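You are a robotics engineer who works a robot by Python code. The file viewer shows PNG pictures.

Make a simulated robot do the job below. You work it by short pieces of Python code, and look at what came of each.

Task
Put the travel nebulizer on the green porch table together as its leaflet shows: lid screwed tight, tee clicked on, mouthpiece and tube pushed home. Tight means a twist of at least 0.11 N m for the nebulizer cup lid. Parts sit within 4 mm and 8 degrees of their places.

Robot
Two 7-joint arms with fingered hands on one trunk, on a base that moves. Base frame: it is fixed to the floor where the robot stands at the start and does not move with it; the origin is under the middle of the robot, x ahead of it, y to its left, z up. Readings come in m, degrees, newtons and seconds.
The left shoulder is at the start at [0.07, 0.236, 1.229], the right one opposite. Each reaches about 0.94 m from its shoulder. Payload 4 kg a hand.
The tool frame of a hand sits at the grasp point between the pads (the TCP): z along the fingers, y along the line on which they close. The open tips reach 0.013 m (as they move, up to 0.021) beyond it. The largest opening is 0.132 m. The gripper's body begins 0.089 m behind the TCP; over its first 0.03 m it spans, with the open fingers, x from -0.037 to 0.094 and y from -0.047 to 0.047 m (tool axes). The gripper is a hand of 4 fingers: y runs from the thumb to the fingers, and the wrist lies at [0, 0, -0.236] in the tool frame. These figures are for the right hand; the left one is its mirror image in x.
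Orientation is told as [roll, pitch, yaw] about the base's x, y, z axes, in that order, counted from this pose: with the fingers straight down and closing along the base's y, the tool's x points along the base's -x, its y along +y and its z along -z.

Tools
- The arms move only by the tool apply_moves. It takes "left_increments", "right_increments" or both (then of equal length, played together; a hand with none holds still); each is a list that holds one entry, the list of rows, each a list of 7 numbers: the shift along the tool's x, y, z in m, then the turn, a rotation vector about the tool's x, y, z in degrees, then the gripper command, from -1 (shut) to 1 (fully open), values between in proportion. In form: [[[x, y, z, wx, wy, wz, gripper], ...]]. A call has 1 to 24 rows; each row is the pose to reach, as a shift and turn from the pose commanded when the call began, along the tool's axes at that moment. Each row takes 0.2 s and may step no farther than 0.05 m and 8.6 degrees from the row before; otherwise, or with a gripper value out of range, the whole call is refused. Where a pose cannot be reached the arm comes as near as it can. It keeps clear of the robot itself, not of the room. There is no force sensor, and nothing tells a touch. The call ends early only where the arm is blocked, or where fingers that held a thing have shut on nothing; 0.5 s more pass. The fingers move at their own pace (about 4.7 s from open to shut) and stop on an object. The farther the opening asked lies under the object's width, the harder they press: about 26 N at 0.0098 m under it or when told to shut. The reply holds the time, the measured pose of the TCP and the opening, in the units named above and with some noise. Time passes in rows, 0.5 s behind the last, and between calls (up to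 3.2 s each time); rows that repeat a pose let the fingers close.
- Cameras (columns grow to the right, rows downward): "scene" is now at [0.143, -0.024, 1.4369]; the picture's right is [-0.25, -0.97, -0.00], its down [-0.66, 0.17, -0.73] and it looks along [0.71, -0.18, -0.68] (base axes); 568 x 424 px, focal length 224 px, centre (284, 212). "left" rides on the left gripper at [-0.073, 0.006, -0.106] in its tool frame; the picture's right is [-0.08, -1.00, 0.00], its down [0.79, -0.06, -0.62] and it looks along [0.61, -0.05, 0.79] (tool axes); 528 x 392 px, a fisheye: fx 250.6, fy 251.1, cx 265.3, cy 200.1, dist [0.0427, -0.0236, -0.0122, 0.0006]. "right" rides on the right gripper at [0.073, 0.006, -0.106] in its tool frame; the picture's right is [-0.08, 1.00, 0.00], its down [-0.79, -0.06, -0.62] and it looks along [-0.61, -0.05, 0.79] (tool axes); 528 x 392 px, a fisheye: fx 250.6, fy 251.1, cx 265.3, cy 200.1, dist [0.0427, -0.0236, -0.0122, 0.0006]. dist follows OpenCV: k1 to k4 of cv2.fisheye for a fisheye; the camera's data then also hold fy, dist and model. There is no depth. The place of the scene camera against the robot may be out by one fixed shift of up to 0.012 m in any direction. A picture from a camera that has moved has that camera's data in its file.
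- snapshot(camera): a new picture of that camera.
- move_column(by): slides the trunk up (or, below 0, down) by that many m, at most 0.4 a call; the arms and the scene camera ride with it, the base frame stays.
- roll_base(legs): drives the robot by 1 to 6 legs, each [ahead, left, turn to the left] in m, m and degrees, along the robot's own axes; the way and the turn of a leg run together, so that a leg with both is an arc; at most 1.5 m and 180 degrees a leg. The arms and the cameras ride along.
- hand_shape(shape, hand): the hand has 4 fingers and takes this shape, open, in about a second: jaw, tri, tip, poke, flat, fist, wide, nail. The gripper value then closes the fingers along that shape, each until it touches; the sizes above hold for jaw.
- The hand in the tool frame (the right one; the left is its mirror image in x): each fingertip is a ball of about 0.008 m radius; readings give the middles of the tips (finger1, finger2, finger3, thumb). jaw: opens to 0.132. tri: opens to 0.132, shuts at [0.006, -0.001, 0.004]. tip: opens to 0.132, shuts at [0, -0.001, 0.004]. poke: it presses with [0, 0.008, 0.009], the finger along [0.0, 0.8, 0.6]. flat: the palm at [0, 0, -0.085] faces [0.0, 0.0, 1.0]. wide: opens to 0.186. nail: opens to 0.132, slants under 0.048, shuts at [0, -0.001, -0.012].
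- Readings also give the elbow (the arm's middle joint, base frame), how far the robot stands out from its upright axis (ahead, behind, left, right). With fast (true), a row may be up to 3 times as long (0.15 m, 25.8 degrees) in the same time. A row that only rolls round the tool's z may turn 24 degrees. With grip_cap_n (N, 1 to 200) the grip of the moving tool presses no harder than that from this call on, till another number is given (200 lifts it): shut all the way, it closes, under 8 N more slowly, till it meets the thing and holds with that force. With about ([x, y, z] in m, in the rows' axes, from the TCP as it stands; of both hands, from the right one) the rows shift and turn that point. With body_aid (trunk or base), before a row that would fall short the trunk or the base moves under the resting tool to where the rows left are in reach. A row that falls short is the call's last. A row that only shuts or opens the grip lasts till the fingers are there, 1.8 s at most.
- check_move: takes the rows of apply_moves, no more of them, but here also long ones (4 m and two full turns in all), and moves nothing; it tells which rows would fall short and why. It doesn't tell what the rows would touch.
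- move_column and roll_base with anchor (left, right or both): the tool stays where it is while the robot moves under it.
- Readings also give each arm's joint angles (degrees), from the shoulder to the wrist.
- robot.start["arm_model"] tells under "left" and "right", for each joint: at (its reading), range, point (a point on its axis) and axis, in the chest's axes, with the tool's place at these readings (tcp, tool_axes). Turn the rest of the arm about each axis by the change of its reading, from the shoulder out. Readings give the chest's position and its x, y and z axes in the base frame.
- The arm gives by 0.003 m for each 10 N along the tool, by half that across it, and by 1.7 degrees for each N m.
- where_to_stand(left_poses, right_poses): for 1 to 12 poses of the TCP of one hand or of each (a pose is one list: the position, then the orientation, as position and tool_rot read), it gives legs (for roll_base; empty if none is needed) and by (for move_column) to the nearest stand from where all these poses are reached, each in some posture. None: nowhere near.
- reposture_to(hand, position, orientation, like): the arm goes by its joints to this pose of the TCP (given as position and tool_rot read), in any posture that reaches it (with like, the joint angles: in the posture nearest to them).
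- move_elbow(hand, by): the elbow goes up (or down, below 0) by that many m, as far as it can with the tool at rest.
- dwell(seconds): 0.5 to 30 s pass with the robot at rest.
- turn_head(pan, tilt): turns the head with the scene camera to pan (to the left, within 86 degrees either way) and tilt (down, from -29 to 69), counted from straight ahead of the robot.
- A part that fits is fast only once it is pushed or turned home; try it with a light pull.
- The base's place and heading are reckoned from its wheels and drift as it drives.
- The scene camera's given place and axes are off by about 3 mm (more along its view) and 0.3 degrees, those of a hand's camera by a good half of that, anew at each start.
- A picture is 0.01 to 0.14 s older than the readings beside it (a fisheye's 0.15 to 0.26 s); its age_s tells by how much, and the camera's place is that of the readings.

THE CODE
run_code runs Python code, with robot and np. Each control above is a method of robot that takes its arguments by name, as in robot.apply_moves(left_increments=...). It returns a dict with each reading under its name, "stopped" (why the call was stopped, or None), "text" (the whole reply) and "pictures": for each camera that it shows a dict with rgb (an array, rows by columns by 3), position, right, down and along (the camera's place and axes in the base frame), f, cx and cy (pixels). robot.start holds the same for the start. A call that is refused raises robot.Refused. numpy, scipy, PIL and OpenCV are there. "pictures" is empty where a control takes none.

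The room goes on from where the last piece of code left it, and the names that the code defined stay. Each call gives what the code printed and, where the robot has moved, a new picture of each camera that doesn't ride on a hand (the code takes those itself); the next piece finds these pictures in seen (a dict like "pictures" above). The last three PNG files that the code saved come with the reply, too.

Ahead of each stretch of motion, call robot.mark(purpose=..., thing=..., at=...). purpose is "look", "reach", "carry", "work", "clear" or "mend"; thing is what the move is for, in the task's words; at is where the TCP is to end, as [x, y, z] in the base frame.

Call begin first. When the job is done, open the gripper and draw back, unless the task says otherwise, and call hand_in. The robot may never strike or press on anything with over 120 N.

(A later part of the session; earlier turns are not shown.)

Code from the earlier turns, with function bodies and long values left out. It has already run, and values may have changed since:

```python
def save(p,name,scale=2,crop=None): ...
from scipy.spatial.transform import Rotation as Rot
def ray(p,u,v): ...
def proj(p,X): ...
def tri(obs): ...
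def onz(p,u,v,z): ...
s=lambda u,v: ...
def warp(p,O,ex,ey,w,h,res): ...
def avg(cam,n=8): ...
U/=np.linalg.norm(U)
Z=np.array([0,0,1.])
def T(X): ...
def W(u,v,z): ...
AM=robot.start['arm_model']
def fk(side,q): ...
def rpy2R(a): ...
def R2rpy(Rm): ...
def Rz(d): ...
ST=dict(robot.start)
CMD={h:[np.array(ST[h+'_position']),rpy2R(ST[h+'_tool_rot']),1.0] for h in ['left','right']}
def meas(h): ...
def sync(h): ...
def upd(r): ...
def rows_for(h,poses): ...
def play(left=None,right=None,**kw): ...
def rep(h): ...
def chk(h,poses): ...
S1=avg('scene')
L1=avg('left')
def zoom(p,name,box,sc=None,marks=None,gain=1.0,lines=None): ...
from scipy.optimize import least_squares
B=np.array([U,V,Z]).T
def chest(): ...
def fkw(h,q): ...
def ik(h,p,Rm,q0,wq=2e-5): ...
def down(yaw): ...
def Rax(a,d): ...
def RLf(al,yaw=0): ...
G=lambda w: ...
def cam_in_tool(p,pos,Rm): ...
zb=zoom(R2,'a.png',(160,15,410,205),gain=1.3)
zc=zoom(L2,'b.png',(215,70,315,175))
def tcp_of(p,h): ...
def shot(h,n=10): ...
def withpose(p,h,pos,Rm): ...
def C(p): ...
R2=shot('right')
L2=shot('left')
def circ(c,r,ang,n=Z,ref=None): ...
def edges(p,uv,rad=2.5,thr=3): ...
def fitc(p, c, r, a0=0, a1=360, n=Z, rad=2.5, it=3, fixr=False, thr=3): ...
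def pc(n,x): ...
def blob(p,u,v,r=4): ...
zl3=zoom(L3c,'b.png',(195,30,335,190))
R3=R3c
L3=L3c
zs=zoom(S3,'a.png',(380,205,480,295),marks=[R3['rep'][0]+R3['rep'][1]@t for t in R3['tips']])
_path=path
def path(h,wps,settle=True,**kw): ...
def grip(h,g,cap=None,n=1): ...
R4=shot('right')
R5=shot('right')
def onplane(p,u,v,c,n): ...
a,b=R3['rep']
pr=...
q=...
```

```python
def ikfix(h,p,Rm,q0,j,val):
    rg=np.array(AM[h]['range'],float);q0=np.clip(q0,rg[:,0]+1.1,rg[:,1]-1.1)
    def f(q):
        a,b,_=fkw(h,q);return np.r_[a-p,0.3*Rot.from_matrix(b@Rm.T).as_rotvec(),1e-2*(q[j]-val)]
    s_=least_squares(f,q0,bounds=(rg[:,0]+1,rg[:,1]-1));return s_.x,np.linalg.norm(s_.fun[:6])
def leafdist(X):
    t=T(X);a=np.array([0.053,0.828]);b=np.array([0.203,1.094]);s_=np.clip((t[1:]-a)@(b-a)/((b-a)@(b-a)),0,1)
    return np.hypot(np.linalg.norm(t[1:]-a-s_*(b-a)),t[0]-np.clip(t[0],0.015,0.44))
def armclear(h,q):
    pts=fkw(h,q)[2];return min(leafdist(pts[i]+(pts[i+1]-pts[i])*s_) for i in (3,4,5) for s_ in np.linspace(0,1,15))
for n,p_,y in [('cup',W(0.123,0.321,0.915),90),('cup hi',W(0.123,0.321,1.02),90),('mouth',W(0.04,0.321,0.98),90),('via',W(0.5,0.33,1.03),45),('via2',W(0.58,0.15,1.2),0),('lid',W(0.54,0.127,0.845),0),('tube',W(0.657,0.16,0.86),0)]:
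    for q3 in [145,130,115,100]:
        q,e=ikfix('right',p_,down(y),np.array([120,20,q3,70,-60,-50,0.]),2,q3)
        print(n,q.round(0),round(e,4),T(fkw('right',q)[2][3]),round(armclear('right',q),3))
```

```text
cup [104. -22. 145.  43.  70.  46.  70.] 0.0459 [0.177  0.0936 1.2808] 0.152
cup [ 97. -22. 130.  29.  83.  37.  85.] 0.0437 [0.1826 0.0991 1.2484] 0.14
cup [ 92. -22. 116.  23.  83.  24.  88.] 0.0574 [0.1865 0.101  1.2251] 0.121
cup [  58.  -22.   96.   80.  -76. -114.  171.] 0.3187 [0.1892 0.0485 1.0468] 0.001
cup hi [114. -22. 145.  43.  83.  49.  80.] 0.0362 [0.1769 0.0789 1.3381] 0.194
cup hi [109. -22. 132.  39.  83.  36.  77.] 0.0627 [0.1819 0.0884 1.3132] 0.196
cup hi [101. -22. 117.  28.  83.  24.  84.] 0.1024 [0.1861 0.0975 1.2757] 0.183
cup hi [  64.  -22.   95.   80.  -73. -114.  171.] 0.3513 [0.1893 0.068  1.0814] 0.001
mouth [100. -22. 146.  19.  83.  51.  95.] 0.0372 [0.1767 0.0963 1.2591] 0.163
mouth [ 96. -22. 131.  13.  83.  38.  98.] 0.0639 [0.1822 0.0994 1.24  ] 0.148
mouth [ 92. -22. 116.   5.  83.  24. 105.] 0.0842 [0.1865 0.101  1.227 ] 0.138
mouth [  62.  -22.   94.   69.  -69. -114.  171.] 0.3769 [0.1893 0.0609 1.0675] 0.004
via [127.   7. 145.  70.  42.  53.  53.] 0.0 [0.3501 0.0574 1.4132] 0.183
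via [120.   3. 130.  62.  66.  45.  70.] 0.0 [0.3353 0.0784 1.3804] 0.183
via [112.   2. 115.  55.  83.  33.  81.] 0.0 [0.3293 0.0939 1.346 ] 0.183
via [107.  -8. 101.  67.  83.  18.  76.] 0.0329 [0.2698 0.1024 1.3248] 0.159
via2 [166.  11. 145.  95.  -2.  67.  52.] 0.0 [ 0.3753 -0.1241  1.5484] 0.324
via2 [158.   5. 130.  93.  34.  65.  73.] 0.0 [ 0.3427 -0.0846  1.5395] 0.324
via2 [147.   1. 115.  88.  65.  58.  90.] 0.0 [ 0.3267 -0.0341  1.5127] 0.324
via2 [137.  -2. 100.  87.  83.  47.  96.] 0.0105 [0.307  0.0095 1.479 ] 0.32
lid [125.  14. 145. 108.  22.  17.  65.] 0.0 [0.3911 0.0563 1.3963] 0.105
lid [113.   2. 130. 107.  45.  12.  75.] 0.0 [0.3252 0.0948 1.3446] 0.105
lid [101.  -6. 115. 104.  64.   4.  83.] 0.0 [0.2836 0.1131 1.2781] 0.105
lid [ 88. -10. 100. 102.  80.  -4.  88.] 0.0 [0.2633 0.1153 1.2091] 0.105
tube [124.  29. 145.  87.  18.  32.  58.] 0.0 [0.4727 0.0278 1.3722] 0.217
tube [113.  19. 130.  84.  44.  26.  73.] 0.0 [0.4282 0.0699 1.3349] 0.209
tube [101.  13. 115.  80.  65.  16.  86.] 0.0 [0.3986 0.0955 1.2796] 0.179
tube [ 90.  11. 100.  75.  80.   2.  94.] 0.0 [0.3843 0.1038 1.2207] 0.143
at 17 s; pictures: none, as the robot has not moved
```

```python
for n,p_,y in [('cup',W(0.123,0.321,0.915),90),('cup hi',W(0.123,0.321,1.02),90),('mouth',W(0.04,0.321,0.98),90),('via',W(0.5,0.33,1.03),45),('via2',W(0.62,0.1,1.1),0),('lid',W(0.54,0.127,0.845),0),('tee',W(0.51,0.21,0.865),90),('tube',W(0.657,0.16,0.86),0)]:
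    for q3 in [-145,-130,-115]:
        q,e=ikfix('right',p_,down(y),np.array([120,20,q3,70,-60,50,0.]),2,q3)
        print(n,q.round(0),round(e,4),T(fkw('right',q)[2][3]),round(armclear('right',q),3))
```

```text
cup [ 117.   -1. -145.   76.  -40.   38.   -9.] 0.0 [0.2679 0.0891 1.3624] 0.118
cup [ 110.    5. -130.   72.  -59.   30.  -22.] 0.0 [0.2942 0.1021 1.328 ] 0.118
cup [ 102.    8. -115.   67.  -73.   20.  -31.] 0.0 [0.3099 0.1107 1.2899] 0.118
cup hi [ 128.   -1. -145.   77.  -42.   49.  -10.] 0.0 [0.2667 0.0563 1.4227] 0.16
cup hi [ 121.    4. -130.   72.  -64.   41.  -24.] 0.0 [0.2899 0.077  1.3897] 0.16
cup hi [ 113.    7. -115.   66.  -80.   30.  -33.] 0.0 [0.3033 0.0934 1.3528] 0.16
mouth [ 122.  -11. -145.   69.  -38.   50.   -2.] 0.0 [0.204  0.0667 1.3859] 0.136
mouth [ 115.   -8. -130.   62.  -62.   42.  -19.] 0.0 [0.2202 0.0859 1.3531] 0.136
mouth [ 107.   -6. -115.   54.  -78.   30.  -31.] 0.0 [0.2267 0.099  1.3177] 0.136
via [ 123.   33. -145.   59.  -73.   41.  -26.] 0.0 [0.4662 0.0348 1.3674] 0.183
via [ 117.   37. -130.   56.  -83.   30.  -32.] 0.0037 [0.4812 0.036  1.3434] 0.18
via [ 113.   46. -116.   65.  -83.   17.  -28.] 0.0349 [0.5213 0.0133 1.3178] 0.159
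via2 [ 146.   66. -146.   87.  -83.   20.   13.] 0.1157 [ 0.6017 -0.1247  1.3423] 0.208
via2 [ 137.   75. -132.   88.  -83.   12.   11.] 0.1451 [ 0.6197 -0.1398  1.2956] 0.203
via2 [ 125.   86. -116.   95.  -83.    4.    9.] 0.1613 [ 0.635  -0.1831  1.2461] 0.209
lid [ 124.   73. -145.  104.  -66.    4.   27.] 0.0 [ 0.6179 -0.1207  1.2712] 0.105
lid [ 113.   76. -130.  103.  -71.    1.   25.] 0.0 [ 0.6222 -0.1275  1.2494] 0.105
lid [ 100.   78. -115.  103.  -75.   -1.   24.] 0.0 [ 0.6242 -0.1317  1.2328] 0.105
tee [ 120.   56. -145.   93.  -59.   14.  -57.] 0.0 [ 0.5695 -0.0388  1.3076] 0.07
tee [ 111.   61. -130.   91.  -68.    9.  -61.] 0.0 [ 0.582  -0.0472  1.2766] 0.07
tee [ 101.   64. -115.   90.  -75.    5.  -64.] 0.0 [ 0.5886 -0.0527  1.2495] 0.07
tube [ 121.   70. -145.   79.  -66.   14.    7.] 0.0 [ 0.6114 -0.1041  1.2739] 0.216
tube [ 111.   73. -130.   78.  -72.   10.    4.] 0.0 [ 0.6159 -0.1098  1.2537] 0.217
tube [ 101.   75. -115.   76.  -76.    6.    2.] 0.0 [ 0.6181 -0.1134  1.2368] 0.217
at 17 s; pictures: none, as the robot has not moved
```

```python
c_save=list(ST['chest position'])
for dz in [0.05,0.09]:
    ST['chest position']=list(np.array(c_save)+[0,0,dz]);print('dz',dz)
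    for n,p_,y in [('cup',W(0.123,0.321,0.91),90),('mouth',W(0.04,0.321,0.97),90),('via',W(0.55,0.32,1.02),30),('up',W(0.657,0.16,0.98),0),('lid',W(0.54,0.127,0.845),0),('tube',W(0.657,0.16,0.86),0)]:
        q,e=ikfix('right',p_,down(y),np.array([120,20,-135,70,-60,50,0.]),2,-135)
        print(n,q.round(0),round(e,4),T(fkw('right',q)[2][3]),round(armclear('right',q),3))
        if n=='via': qv=q
    print('left',ik('left',W(0.07,0.32,0.855),RLf(58),np.array(ST['left_joint angles'])))
    q0=np.array(ST['right_joint angles'])
    for s_ in np.linspace(0,1,7):
        a,b,pts=fkw('right',q0+(qv-q0)*s_);print(T(a),R2rpy(b).round(0),T(pts[3]),round(min(leafdist(a+b@np.array(t)) for t in [[0,0.11,0],[0.094,0,-0.12],[0,0.05,-0.1]]),3))
ST['chest position']=c_save
```

```text
dz 0.05
cup [ 106.    3. -135.   70.  -52.   29.  -19.] 0.0 [0.2838 0.1089 1.3512] 0.118
mouth [ 111.   -9. -135.   63.  -53.   39.  -14.] 0.0 [0.2161 0.0939 1.3776] 0.131
via [ 113.   40. -135.   54.  -76.   31.  -20.] 0.0 [0.498  0.0341 1.3655] 0.193
up [ 125.   73. -135.   79.  -81.   12.    3.] 0.0 [ 0.616  -0.1191  1.3302] 0.231
lid [ 108.   73. -135.  100.  -61.    0.   25.] 0.0 [ 0.6162 -0.1091  1.2937] 0.105
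tube [ 106.   70. -135.   76.  -62.   12.    6.] 0.0 [ 0.6102 -0.0944  1.2946] 0.217
left (array([  72.1328,   26.188 , -105.141 ,   63.922 ,  -19.963 ,   38.0043,
        -37.5591]), np.float64(6.011500137138192e-06))
[0.6037 0.1435 0.9803] [-0. -0. 39.] [ 0.5838 -0.116   1.4263] 0.054
[0.6796 0.0791 0.9523] [ 7. -2. 26.] [ 0.6232 -0.1946  1.3747] 0.135
[0.6564 0.055  0.8756] [19.  0. 22.] [ 0.6382 -0.2135  1.2926] 0.117
[0.5792 0.0884 0.8167] [28.  2. 30.] [ 0.6292 -0.1686  1.2258] 0.05
[0.5113 0.1548 0.8117] [29.  0. 44.] [ 0.5995 -0.0851  1.2116] 0.063
[0.4993 0.2375 0.8716] [20. -1. 59.] [ 0.5541 -0.0044  1.2629] 0.089
[0.55 0.32 1.02] [-0. -0. 69.] [0.498  0.0341 1.3655] 0.092
dz 0.09
cup [ 101.    2. -135.   67.  -51.   26.  -20.] 0.0 [0.2797 0.114  1.3605] 0.118
mouth [ 106.   -9. -135.   61.  -53.   36.  -15.] 0.0 [0.2141 0.1009 1.3889] 0.131
via [ 109.   41. -135.   55.  -71.   30.  -17.] 0.0 [0.5017 0.0365 1.3874] 0.193
up [ 119.   73. -135.   79.  -75.   11.    4.] 0.0 [ 0.6159 -0.1141  1.3585] 0.231
lid [ 101.   70. -135.   97.  -55.   -0.   25.] 0.0 [ 0.6101 -0.093   1.3214] 0.105
tube [  99.   68. -135.   73.  -56.   13.    8.] 0.0 [ 0.6043 -0.0803  1.32  ] 0.217
left (array([  68.2476,   22.6089, -105.9279,   56.4866,  -18.2079,   40.5682,
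        -39.9885]), np.float64(9.043519933352296e-06))
[0.6037 0.1435 1.0203] [-0. -0. 39.] [ 0.5838 -0.116   1.4663] 0.056
[0.6794 0.0796 0.9896] [ 7. -2. 26.] [ 0.6229 -0.1935  1.4151] 0.139
[0.6582 0.0537 0.9107] [18. -0. 22.] [ 0.6381 -0.2137  1.3337] 0.122
[0.5826 0.0836 0.847 ] [27.  2. 29.] [ 0.6297 -0.1718  1.2656] 0.047
[0.5138 0.1476 0.8342] [28.  1. 43.] [ 0.601  -0.0905  1.2466] 0.049
[0.4996 0.2305 0.8839] [19. -1. 58.] [ 0.5566 -0.0085  1.291 ] 0.079
[0.55 0.32 1.02] [-0. -0. 69.] [0.5017 0.0365 1.3874] 0.092
at 17 s; pictures: none, as the robot has not moved
```

```python
r=upd(robot.move_column(by=0.08,anchor='left'));print(r['chest position'])
CMD['right'][0]=CMD['right'][0]+[0,0,0.08];rep('right');rep('left')
pr=path('right',[(W(0.60,0.14,1.22),None)],step=0.045,settle=False);chk('right',pr)
play(right=pr)
pe,Re=W(0.25,0.28,1.22),down(60)
qe,e=ikfix('right',pe,Re,np.array([120,20,-135,70,-60,50,0.]),2,-138);print(qe,e)
try:
    r=upd(robot.reposture_to(hand='right',position=pe.tolist(),orientation=R2rpy(Re).tolist(),like=qe.tolist()))
    CMD['right'][0],CMD['right'][1]=pe,Re;print(r['text']);rep('right')
except robot.Refused as ex_: print('refused',ex_)
R7=shot('right');save(R7,'a.png')
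```

```text
[0.1801, -0.3494, 1.3091]
right t 18.5 T [0.6037 0.1455 1.0082] err mm [ 1.9  0.3 -1.8] rot err [-0.06  0.08 -0.03] w 0.0107 q [-28.6, 122.5, 0.1, 98.4, -53.9, 23.4, 24.7] elbow [ 0.5826 -0.1158  1.4608]
left t 18.5 T [-0.0289  0.3199  0.9896] err mm [ 1.1 -2.1 -0.4] rot err [-0.12 -0.01  0.1 ] w 0.1318 q [93.2, 38.6, -112.6, 80.9, -33.3, 35.8, -33.3] elbow [-0.37    0.0572  1.3099]
every row is in reach
right fingertips at the last pose, as now bent (base frame): [[0.798, -0.454, 1.215], [0.858, -0.491, 1.214], [0.827, -0.415, 1.22], [0.873, -0.51, 1.216]]
right t 20.2 T [0.6026 0.1395 1.2185] err mm [ 2.6 -0.5 -1.5] rot err [-0.    0.   -0.03] w 0.0107 q [-10.4, 137.4, -2.0, 92.1, -70.5, 45.7, 14.2] elbow [ 0.5262 -0.1553  1.5518]
[ 139.9932   17.3371 -138.       84.059   -67.508    49.5179   -3.9581] 5.520603019464932e-09
refused it found no way there; nothing moved
right cmd [0.6  0.14 1.22] cam-cmd [ 4.7 -0.3 -1.2] [-0.02  0.09 -0.15] read-cmd [ 2.6 -0.5 -1.5]
at 20 s; pictures: scene, a.png
```

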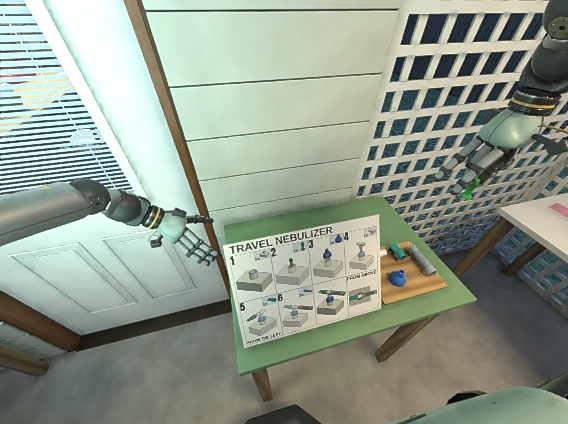

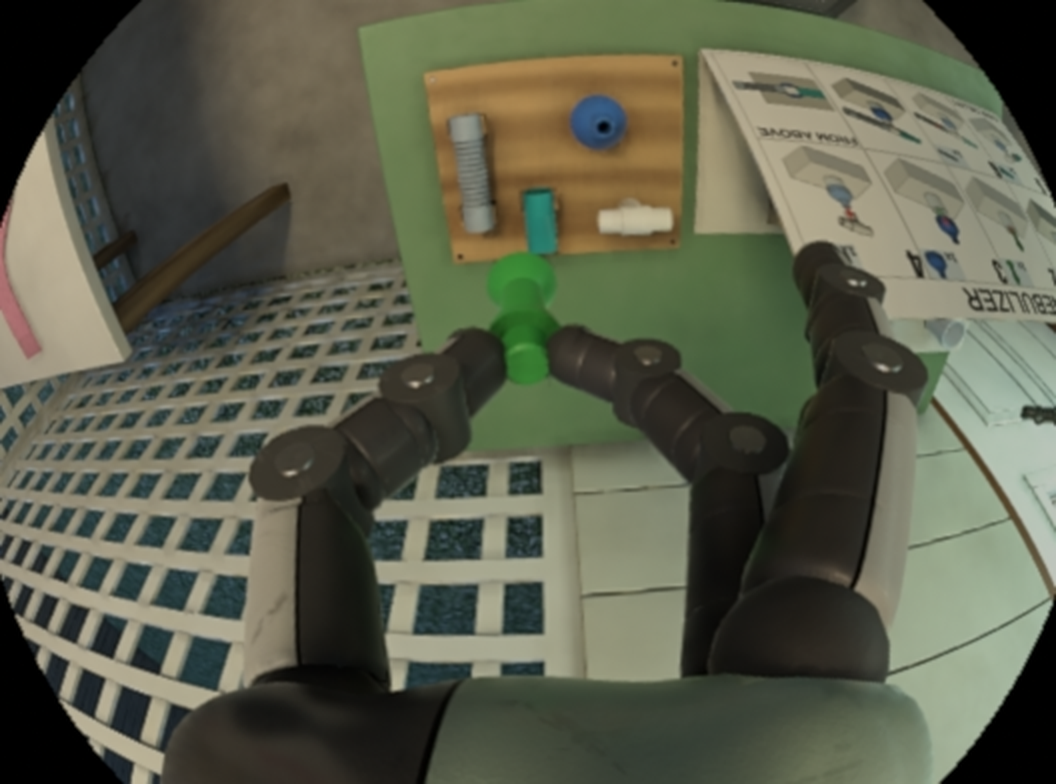

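```python
q0=np.array(ST['right_joint angles'])
HP=np.array([[0,0.11,0],[0.094,0,-0.12],[0,0.05,-0.1],[0,0,0.05],[0,-0.06,-0.05],[0,0,-0.2]])
def evalq(q0,q1):
    Ps=[];cl=1;tilt=0
    for s_ in np.linspace(0,1,15):
        a,b,pts=fkw('right',q0+(q1-q0)*s_);Ps.append(a);cl=min(cl,min(leafdist(a+b@t) for t in HP));tilt=max(tilt,np.degrees(np.arccos(-b[2,2])))
    Ps=np.array(Ps);d=Ps[-1]-Ps[0];t=np.clip((Ps-Ps[0])@d/(d@d),0,1)
    return np.linalg.norm(Ps-Ps[0]-t[:,None]*d,axis=1).max(),min(Ps[0,2],Ps[-1,2])-Ps[:,2].min(),Ps[:,2].min(),cl,tilt
res=[]
for u in [0.55,0.65,0.75]:
  for v in [0.1,0.2,0.32]:
    for z in [0.98,1.05]:
      for tl in [0,25]:
       for q3 in [-135,-100,-70]:
        q,e=ikfix('right',W(u,v,z),Rax(U,tl)@down(0),np.array([100,60,q3,70,-60,20,0.]),2,q3)
        if e<1e-3 and q[1]<85:
            ev=evalq(q0,q)
            if ev[0]<0.2 and ev[1]<0.06: print(u,v,z,tl,q.round(0),np.round(ev,3))
```

```text
code25:7: RuntimeWarning: invalid value encountered in arccos
  a,b,pts=fkw('right',q0+(q1-q0)*s_);Ps.append(a);cl=min(cl,min(leafdist(a+b@t) for t in HP));tilt=max(tilt,np.degrees(np.arccos(-b[2,2])))
0.55 0.1 0.98 0 [ 128.   82. -135.  109.  -82.    2.   24.] [ 0.175  0.025  0.955  0.034 17.579]
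0.55 0.2 0.98 0 [ 119.   64. -135.   90.  -71.   13.   23.] [ 0.184  0.053  0.927  0.007 24.934]
0.55 0.32 0.98 25 [  91.   70. -100.   87.  -57.   -6.   16.] [ 0.194  0.028  0.952  0.099 24.997]
0.55 0.32 0.98 25 [ 70.  69. -70.  85. -66. -12.  10.] [ 0.174  0.011  0.969  0.099 24.997]
0.55 0.32 1.05 25 [ 101.   70. -100.   88.  -67.   -4.   17.] [ 0.188  0.051  0.999  0.087 24.997]
0.55 0.32 1.05 25 [ 79.  69. -70.  86. -75. -11.  13.] [ 0.169  0.03   1.02   0.099 24.997]
0.65 0.32 0.98 25 [  91.   71. -100.   70.  -56.    3.    1.] [ 0.192  0.027  0.953  0.153 24.997]
0.65 0.32 0.98 25 [ 71.  70. -70.  67. -64.  -5.  -6.] [ 0.174  0.007  0.973  0.153 24.997]
0.65 0.32 1.05 25 [ 100.   71. -100.   70.  -66.    3.    0.] [ 0.193  0.051  0.999  0.146 24.997]
0.65 0.32 1.05 25 [ 80.  70. -70.  67. -74.  -5.  -6.] [ 0.176  0.024  1.026  0.153 24.997]
0.75 0.1 0.98 0 [ 123.   80. -135.   67.  -80.   10.  -15.] [ 0.153  0.041  0.939  0.153 17.201]
0.75 0.32 0.98 25 [  88.   62. -100.   38.  -58.   17.  -18.] [ 0.198  0.046  0.934  0.153 26.949]
0.75 0.32 0.98 25 [ 78.  59. -70.  29. -68.   2. -33.] [ 0.195  0.019  0.961  0.153 28.081]
at 20 s; pictures: none, as the robot has not moved
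```

```python
pe,Re=W(0.57,0.32,1.05),Rax(U,22)@down(10)
qe,e=ikfix('right',pe,Re,np.array([100,60,-80,70,-60,20,0.]),2,-80);print(qe,e,evalq(q0,qe))
try:
    r=upd(robot.reposture_to(hand='right',position=pe.tolist(),orientation=R2rpy(Re).tolist(),like=qe.tolist()))
    CMD['right'][0],CMD['right'][1]=pe,Re;rep('right');print(r['chest position'])
    pr=path('right',[(W(0.42,0.35,1.03),Rax(U,10)@down(45)),(W(0.123,0.321,1.0),down(120))],step=0.04,rstep=8)
    chk('right',pr)
except robot.Refused as ex_: print('refused',ex_)
R8=shot('right');save(R8,'a.png')
```

```text
[ 87.4541  68.0309 -80.      79.4425 -75.6088  -6.4226  -0.2364] 5.941704983084149e-12 (np.float64(0.18073687872770347), np.float64(0.03990936045379634), np.float64(1.0100906395436047), np.float64(0.09661439209602742), np.float64(21.99652031705852))
right t 24.5 T [0.5706 0.3198 1.0488] err mm [ 0.6 -0.2 -1.2] rot err [-0.03  0.04  0.01] w 0.0107 q [90.9, 68.9, -84.5, 81.1, -74.6, -5.3, 1.1] elbow [ 0.6052 -0.0814  1.3148]
[0.1804, -0.3491, 1.3092]
every row is in reach
right fingertips at the last pose, as now bent (base frame): [[0.699, -0.092, 0.996], [0.701, -0.022, 0.995], [0.652, -0.086, 1.001], [0.71, 0.001, 0.997]]
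right cmd [0.57 0.32 1.05] cam-cmd [ 2.   0.7 -1.6] [-0.07 -0.   -0.1 ] read-cmd [ 0.6 -0.2 -1.2]
at 25 s; pictures: scene, a.png
```

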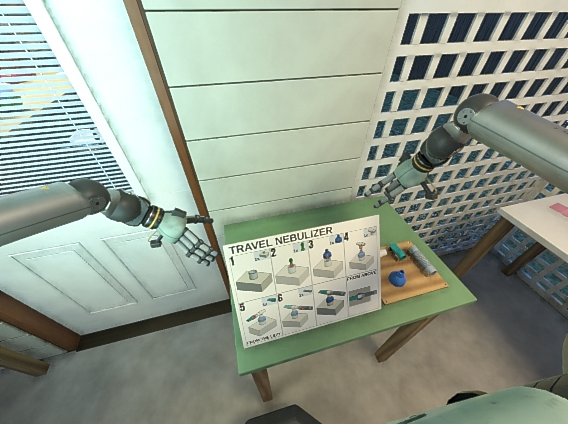

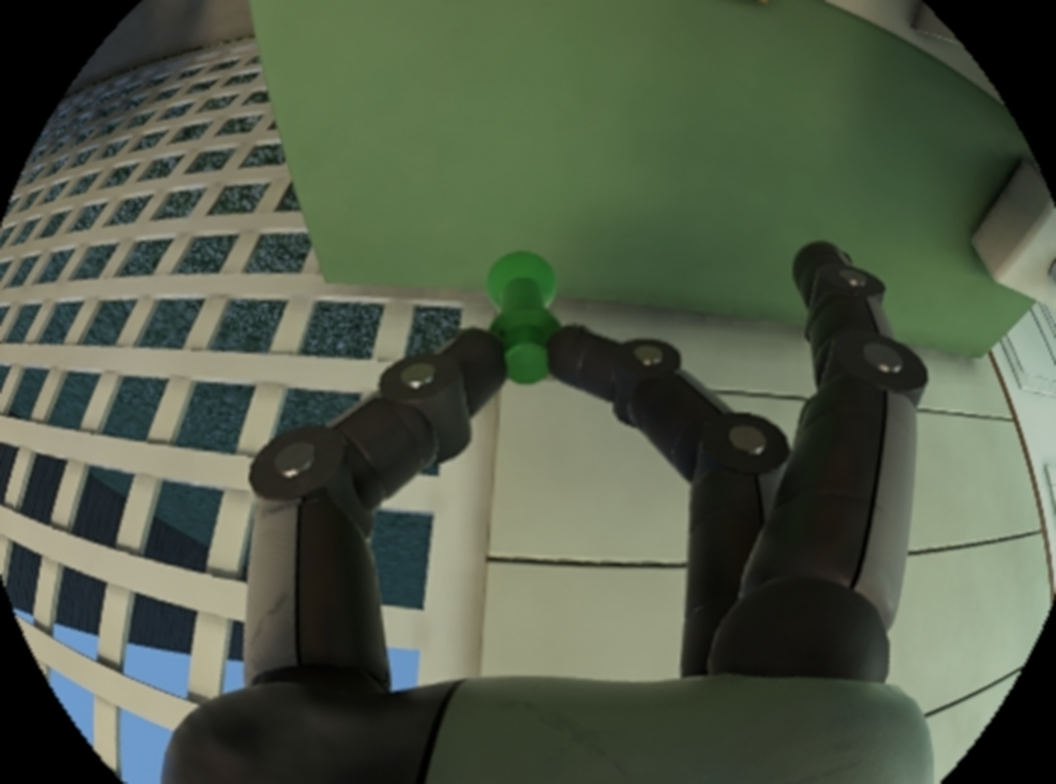

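```python
pr=path('right',[(W(0.42,0.35,1.03),Rax(U,10)@down(55)),(W(0.123,0.321,1.01),down(150))],step=0.04,rstep=8.3)
pl=path('left',[(W(-0.005,0.321,0.93),RLf(45))],step=0.01)
play(right=pr,left=pl)
R9=shot('right');L9=shot('left');save(R9,'a.png');save(L9,'b.png');z9=zoom(R9,'c.png',(205,70,325,200),gain=1.3)
```

```text
left t 29.4 T [-0.0053  0.3195  0.9288] err mm [-0.3 -1.5 -1.2] rot err [-0.24 -0.02  0.13] w 0.1318 q [86.4, 34.0, -112.4, 76.3, -29.7, 32.9, -34.7] elbow [-0.3493  0.0693  1.2746]
right t 29.4 T [0.122  0.3229 1.0091] err mm [-1.   1.9 -0.9] rot err [-0.31  0.05 -0.23] w 0.0107 q [106.9, 7.3, -119.7, 69.4, -69.9, 25.0, -87.5] elbow [0.3074 0.0996 1.3982]
right cmd [0.123 0.321 1.01 ] cam-cmd [ 1.6  1.9 -1.1] [-0.11 -0.14 -0.21] read-cmd [-1.   1.9 -0.9]
left cmd [-0.005  0.321  0.93 ] cam-cmd [-0.3 -0.7 -0.2] [-0.1  -0.21  0.17] read-cmd [-0.3 -1.5 -1.2]
at 29 s; pictures: scene, a.png, b.png, c.png
```

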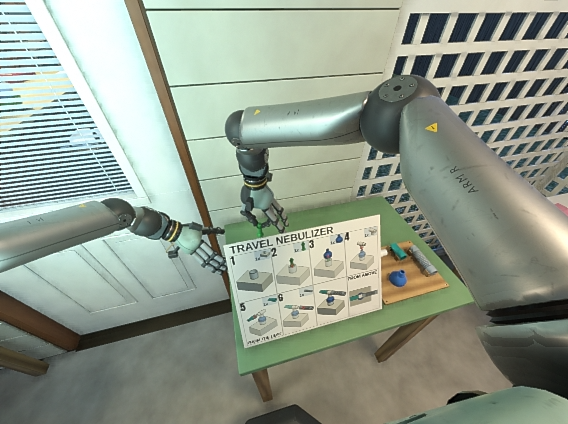

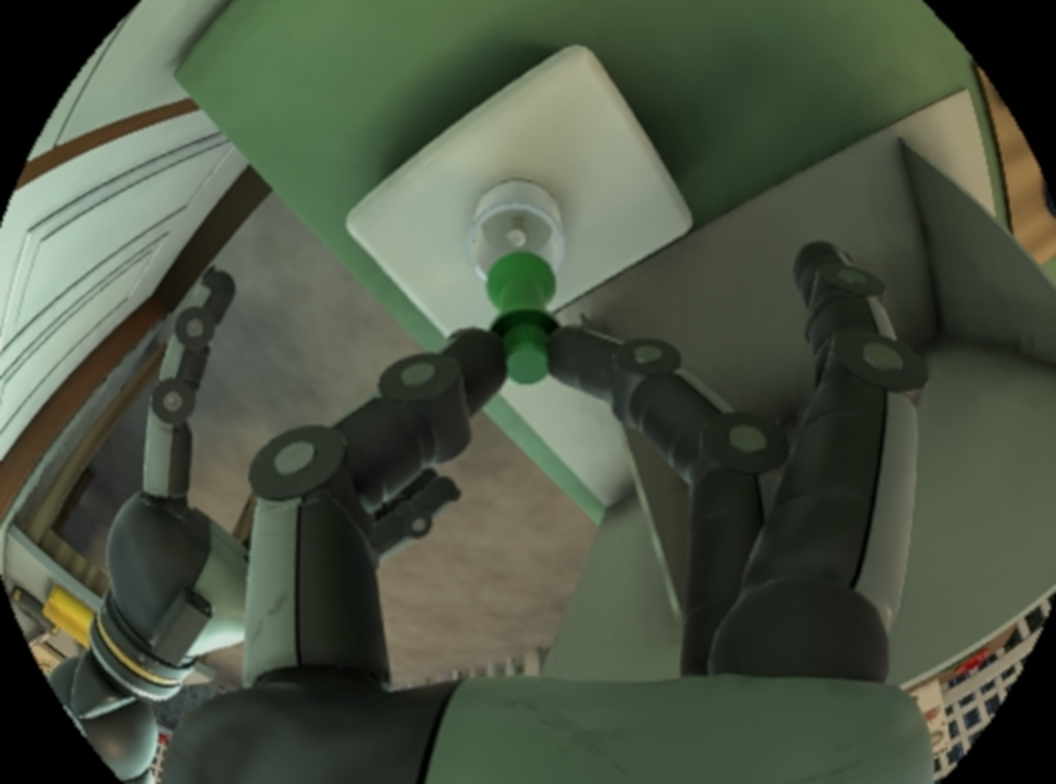

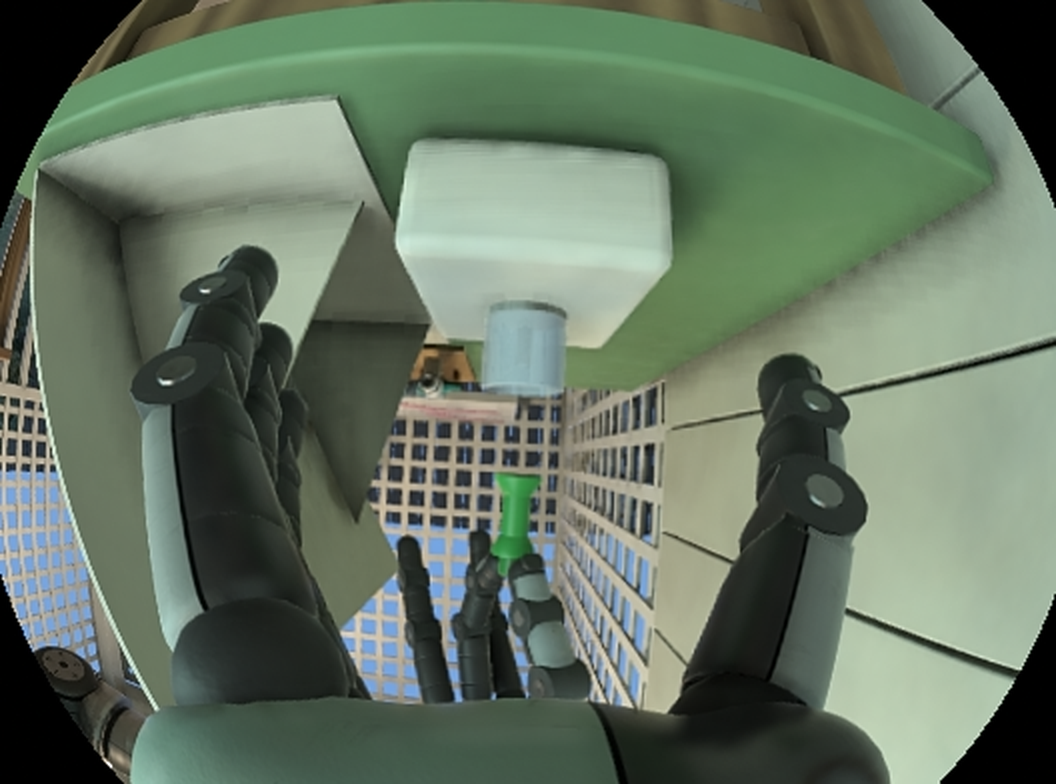

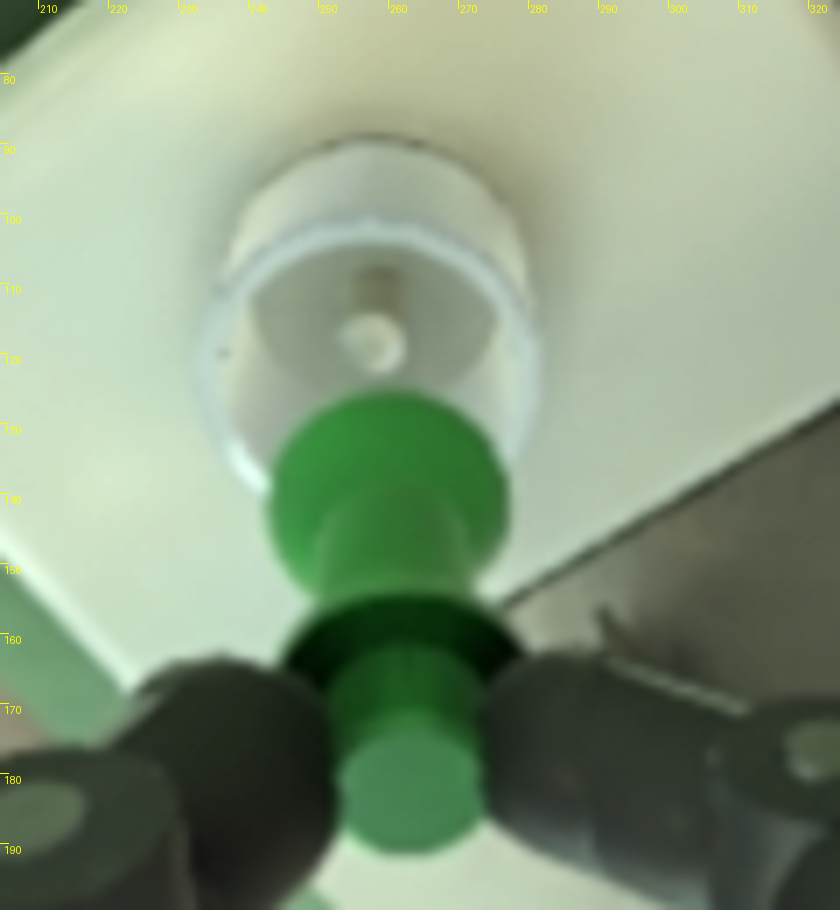

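```python
zl=zoom(L9,'a.png',(215,135,310,300),gain=1.2)
zr=zoom(R9,'b.png',(222,80,295,150),gain=1.3)
p=C(R9)
pc('foot',fitc(p,onz(p,*z9(388,505)[1:],0.958),0.012,-40,160))
pc('top',fitc(p,onz(p,*z9(412,785)[1:],1.0085),0.0062))
pc('rim in',fitc(p,onz(p,*z9(368,372)[1:],0.911),0.018,-10,130,rad=1.5))
pc('rim out',fitc(p,onz(p,*z9(368,372)[1:],0.911),0.0208,-60,180,rad=1.5,thr=1.5))
pc('cup base',fitc(p,onz(p,*z9(378,275)[1:],0.868),0.0215,-10,130,thr=1.5))
for z in [0.895,0.9,0.905]:pc('nozzle',fitc(p,onz(p,*z9(373,342)[1:],z),0.004))
for q in [(290,612),(320,95),(310,355)]: print(T(onplane(*zl(*q),W(0.123,0,0),U)))
```

```text
foot [0.1196 0.3232 0.958 ] r 0.0119 sd 0.0001 n 48
top [0.1215 0.3217 1.0085] r 0.0056 sd 0.0002 n 43
rim in [0.1141 0.3212 0.911 ] r 0.0178 sd 0.0002 n 42
rim out [0.1136 0.3209 0.911 ] r 0.0209 sd 0.0005 n 47
cup base [0.1126 0.3192 0.868 ] r 0.0220 sd 0.0001 n 48
nozzle [0.1137 0.3204 0.895 ] r 0.0041 sd 0.0003 n 47
nozzle [0.1148 0.3218 0.9   ] r 0.0040 sd 0.0003 n 47
nozzle [0.1159 0.3232 0.905 ] r 0.0039 sd 0.0003 n 47
[0.123  0.3267 0.9593]
[0.123  0.3268 0.8688]
[0.123  0.3276 0.9154]
at 29 s; pictures: a.png, b.png
```

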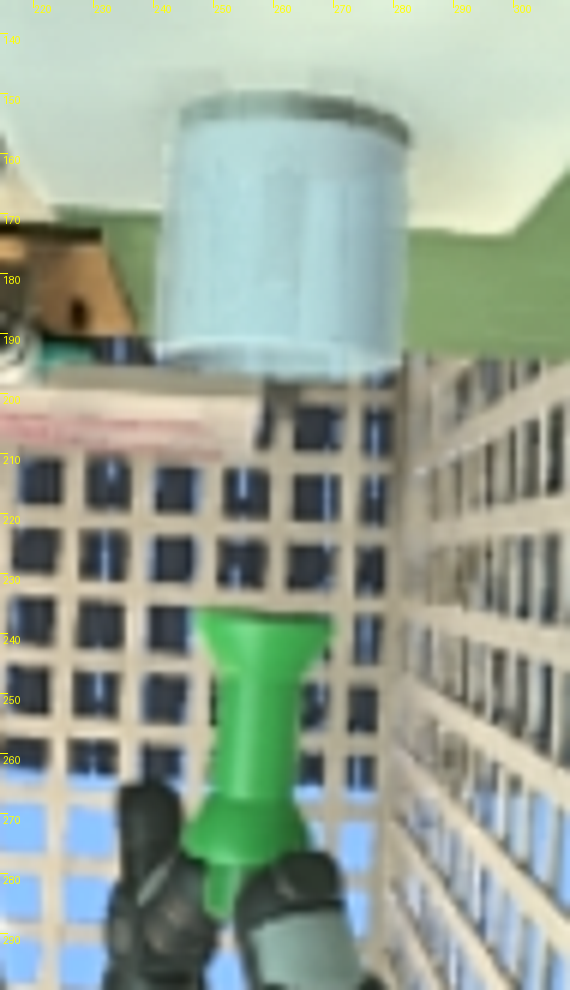

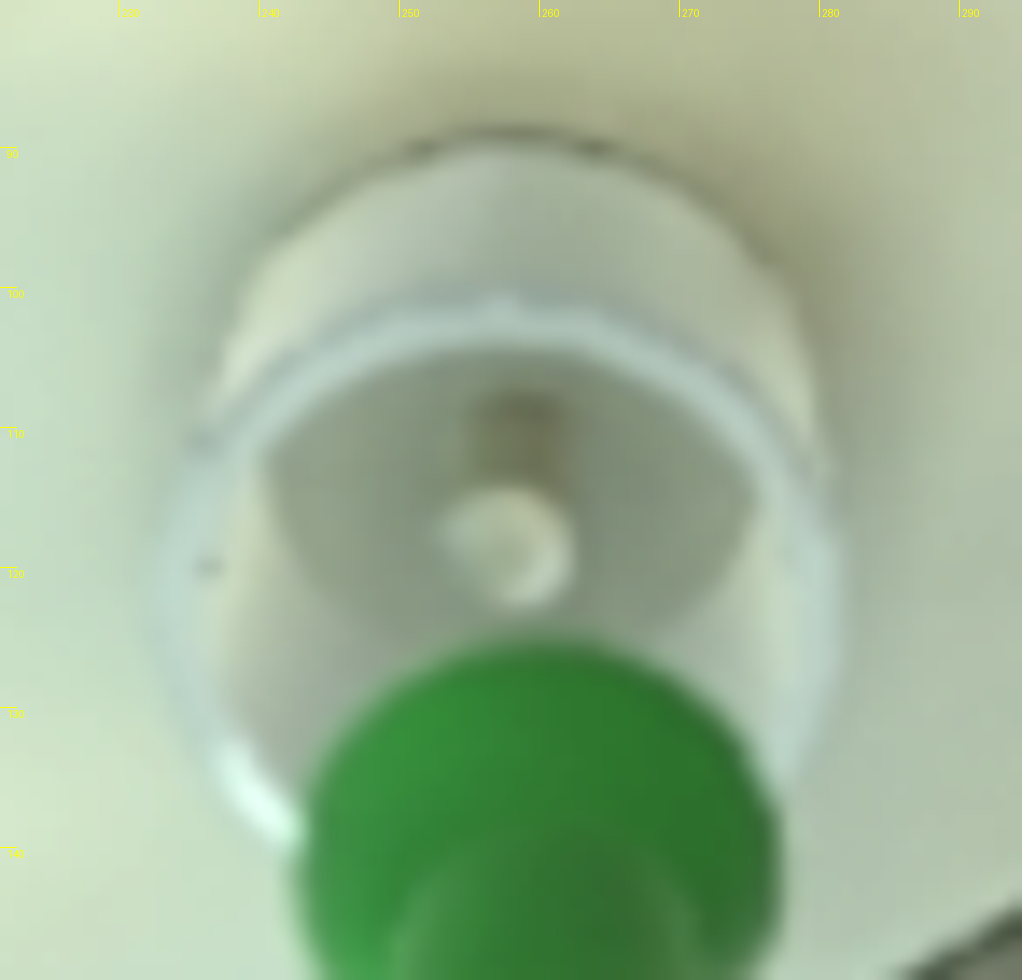

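```python
def align(a,b):
    a=np.array(a,float)/np.linalg.norm(a);b=np.array(b,float)/np.linalg.norm(b);c=np.cross(a,b);s_=np.linalg.norm(c)
    return np.eye(3) if s_<1e-9 else Rot.from_rotvec(c/s_*np.arctan2(s_,a@b)).as_matrix()
p0,Rc,_=CMD['right'];foot_t=Rc.T@(W(0.1196,0.3232,0.958)-p0)
Rn=align(B@np.array([0.038,-0.022,1]),Z)@Rc
play(right=path('right',[(W(0.1148,0.3225,0.919)-Rn@foot_t,Rn)],step=0.015))
R10=shot('right');L10=shot('left');p=C(R10)
zl=zoom(L10,'a.png',(215,135,310,260),gain=1.2)
zr=zoom(R10,'b.png',(205,85,325,200),gain=1.3)
pc('foot',fitc(p,W(0.1148,0.3225,0.919),0.012,-40,160))
pc('rim in',fitc(p,W(0.1148,0.3225,0.9147),0.018,-60,180,rad=1.5))
pc('rim out',fitc(p,W(0.1148,0.3225,0.9147),0.0205,-60,180,rad=1.5,thr=1.5))
pc('cup base',fitc(p,W(0.1148,0.3225,0.8765),0.0213,-10,130,thr=1.5))
```

```text
right t 30.5 T [0.1158 0.3214 0.9703] err mm [-0.4 -0.  -0.8] rot err [-0.18 -0.03  0.17] w 0.0107 q [102.9, 3.1, -122.1, 64.5, -69.1, 24.7, -88.3] elbow [0.2821 0.1092 1.3713]
right cmd [0.1162 0.3214 0.9711] cam-cmd [ 0.7 -0.1 -0.3] [-0.04 -0.08  0.11] read-cmd [-0.4 -0.  -0.8]
left cmd [-0.005  0.321  0.93 ] cam-cmd [-0.4 -0.8 -0.2] [-0.09 -0.21  0.18] read-cmd [-0.5 -1.5 -1.3]
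foot [0.1147 0.3225 0.919 ] r 0.0119 sd 0.0001 n 48
rim in [0.1159 0.3226 0.9147] r 0.0184 sd 0.0004 n 41
rim out [0.1151 0.3239 0.9147] r 0.0197 sd 0.0002 n 45
cup base [0.1148 0.3231 0.8765] r 0.0206 sd 0.0001 n 48
at 31 s; pictures: scene, a.png, b.png
```

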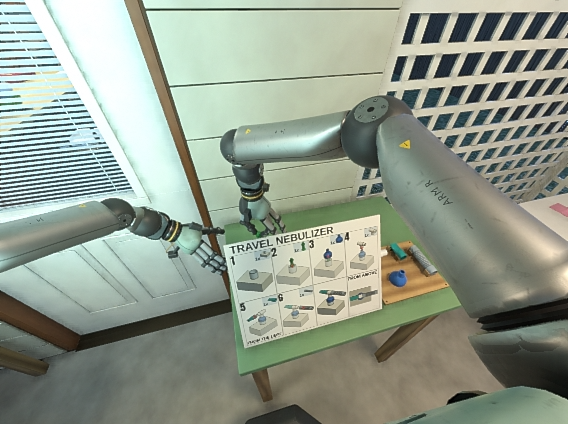

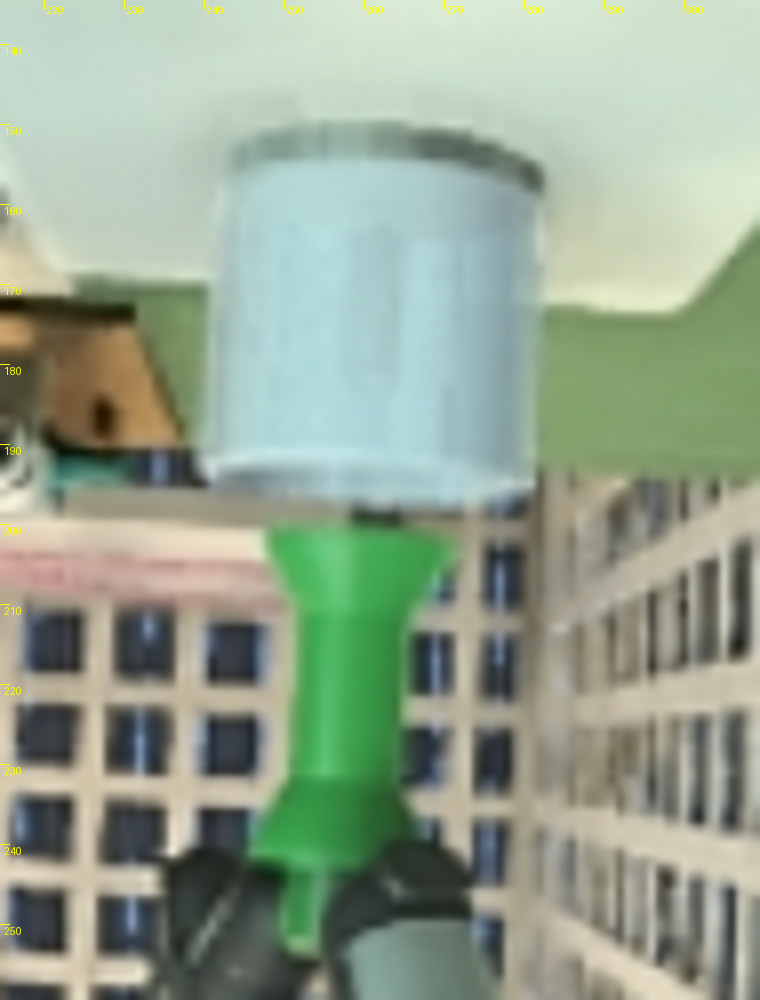

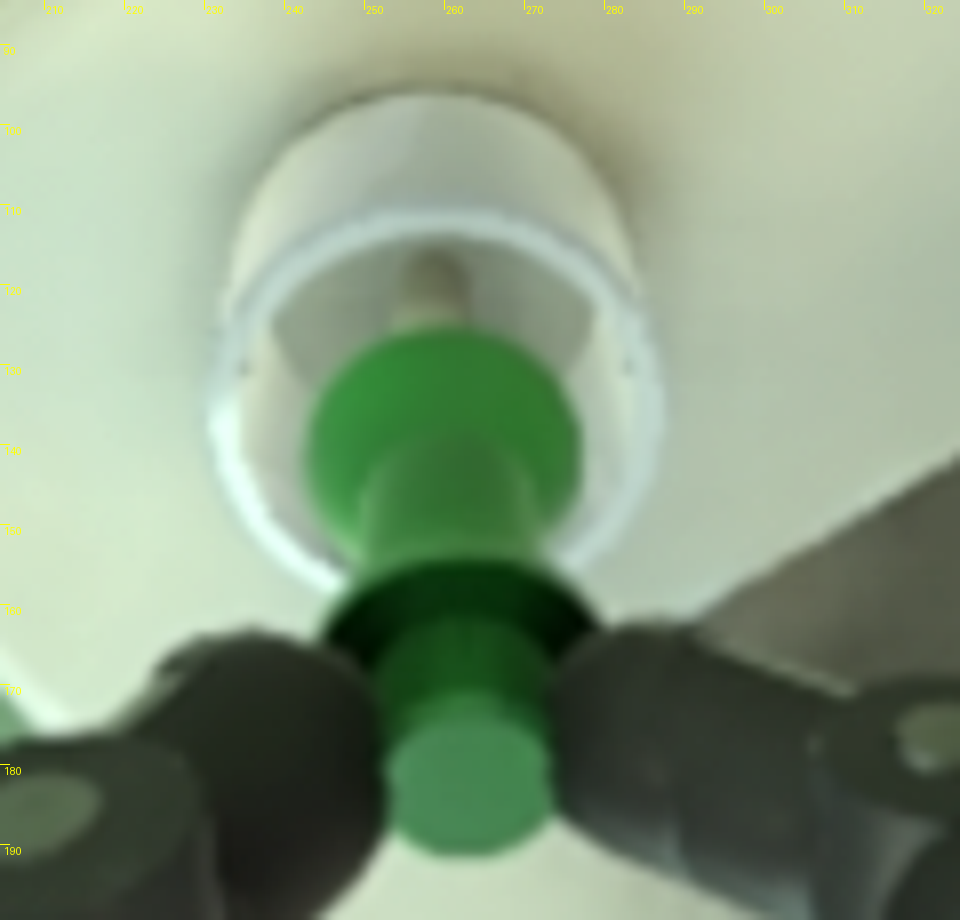

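```python
play(right=path('right',[(W(0.115,0.3228,0.877)-Rn@foot_t,Rn)],step=0.006))
R11=shot('right');L11=shot('left');p=C(R11);print(R11['tips'])
zl=zoom(L11,'a.png',(215,135,310,260),gain=1.2)
zr=zoom(R11,'b.png',(205,95,325,210),gain=1.3)
```

```text
right t 32.6 T [0.1167 0.3223 0.9316] err mm [0.2 0.5 2.5] rot err [-0.14 -0.33 -0.03] w 0.0108 q [98.8, 2.1, -123.6, 61.8, -66.5, 22.8, -88.6] elbow [0.2757 0.1105 1.3469]
right cmd [0.1164 0.3217 0.9291] cam-cmd [ 2.1 -0.6  2.6] [ 0.15 -0.14 -0.04] read-cmd [0.2 0.5 2.5]
left cmd [-0.005  0.321  0.93 ] cam-cmd [-0.1 -2.   0. ] [-0.08 -0.11  0.17] read-cmd [-0.8 -1.9 -0.5]
[[ 0.0227  0.0767  0.0035]
 [-0.0006  0.0111  0.0038]
 [-0.0236  0.0895 -0.0007]
 [ 0.0001 -0.0145  0.0025]]
at 33 s; pictures: scene, a.png, b.png
```

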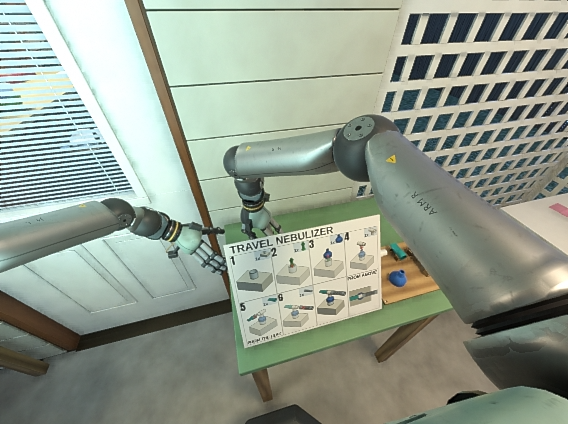

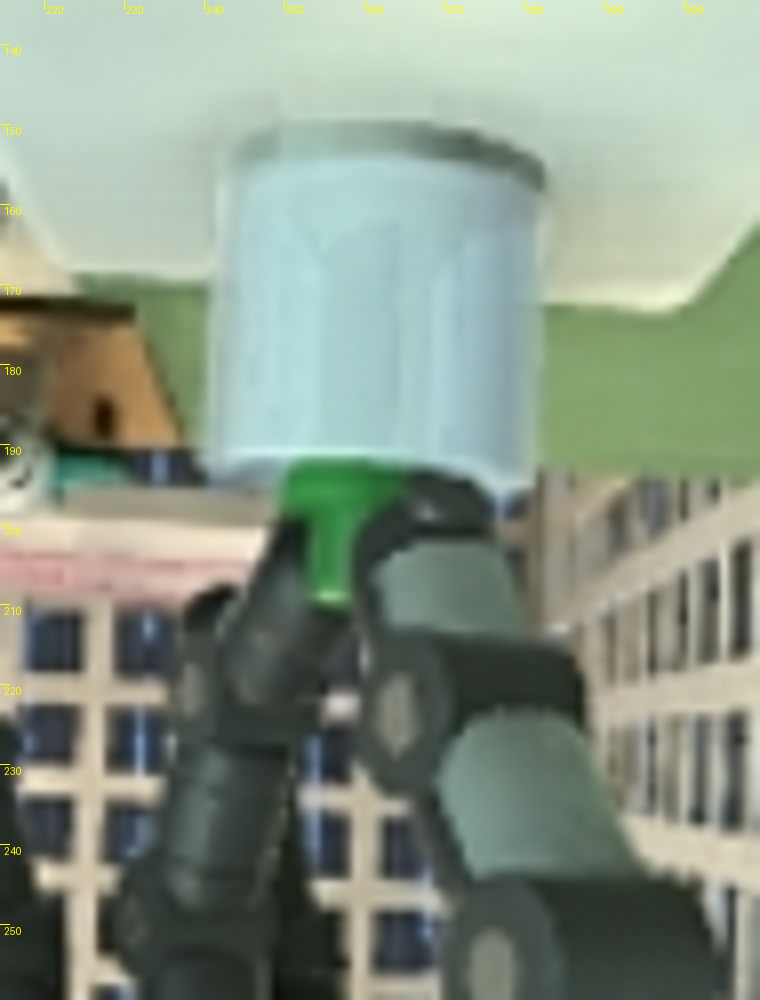

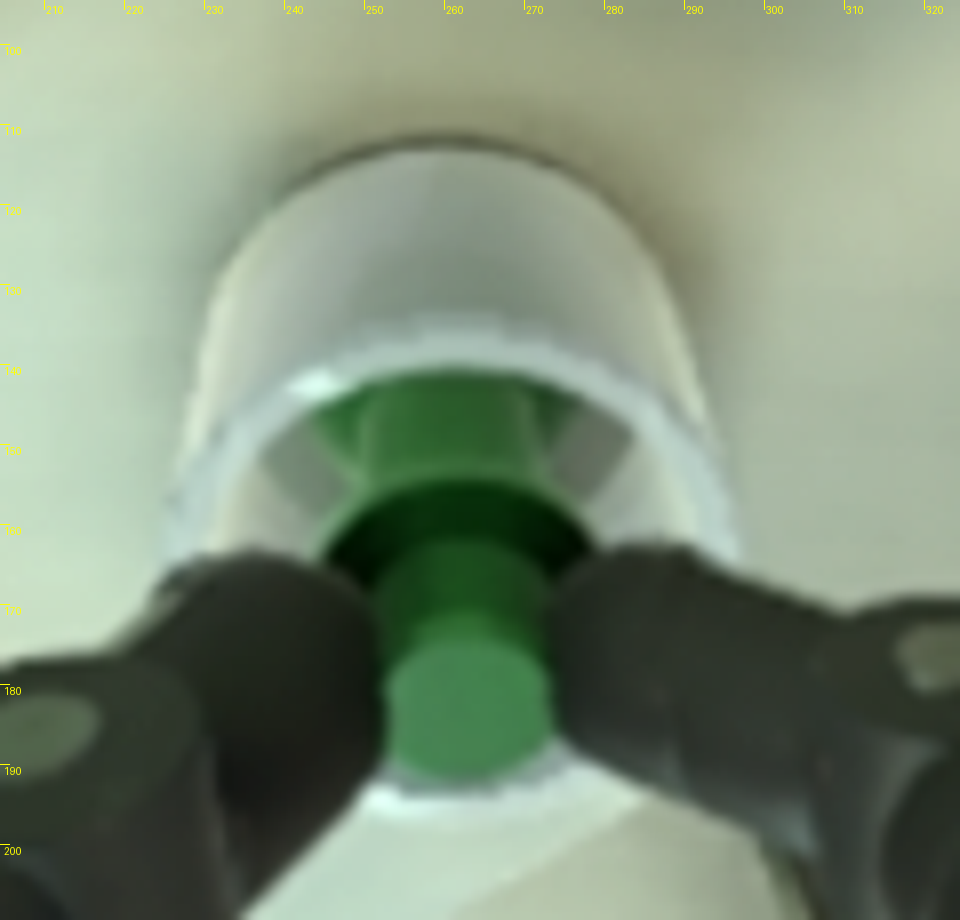

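```python
for pp in [R9,R10,R11]:
    p=C(pp)
    pc('cup base',fitc(p,W(0.1148,0.3225,0.874),0.0207,-10,130,thr=1.5,fixr=True))
    pc('rim in',fitc(p,W(0.1148,0.3225,0.9123),0.0177,10,110,rad=2,fixr=True))
print(L11['position'],T(L11['position']),ST['chest position'])
for Y in [(303,950),(330,603),(368,478),(361,533)]: print(T(onplane(*zl(*Y),W(0.117,0,0),U)))
save(R11,'a.png');save(R10,'b.png');save(L11,'c.png')
```

```text
cup base [0.1143 0.3215 0.874 ] r 0.0207 sd 0.0002 n 48
rim in [0.1144 0.3215 0.9123] r 0.0177 sd 0.0001 n 48
cup base [0.1144 0.3225 0.874 ] r 0.0207 sd 0.0001 n 48
rim in [0.1145 0.323  0.9123] r 0.0177 sd 0.0001 n 48
cup base [0.1141 0.3221 0.874 ] r 0.0207 sd 0.0001 n 48
rim in [0.1143 0.3222 0.9123] r 0.0177 sd 0.0001 n 48
[0.5389 0.1818 0.9529] [-0.1319  0.3127  0.9529] [0.178, -0.3464, 1.3084]
[0.117  0.3157 0.9763]
[0.117  0.3165 0.9332]
[0.117  0.3204 0.9173]
[0.117  0.3199 0.9242]
at 33 s; pictures: a.png, b.png, c.png
```

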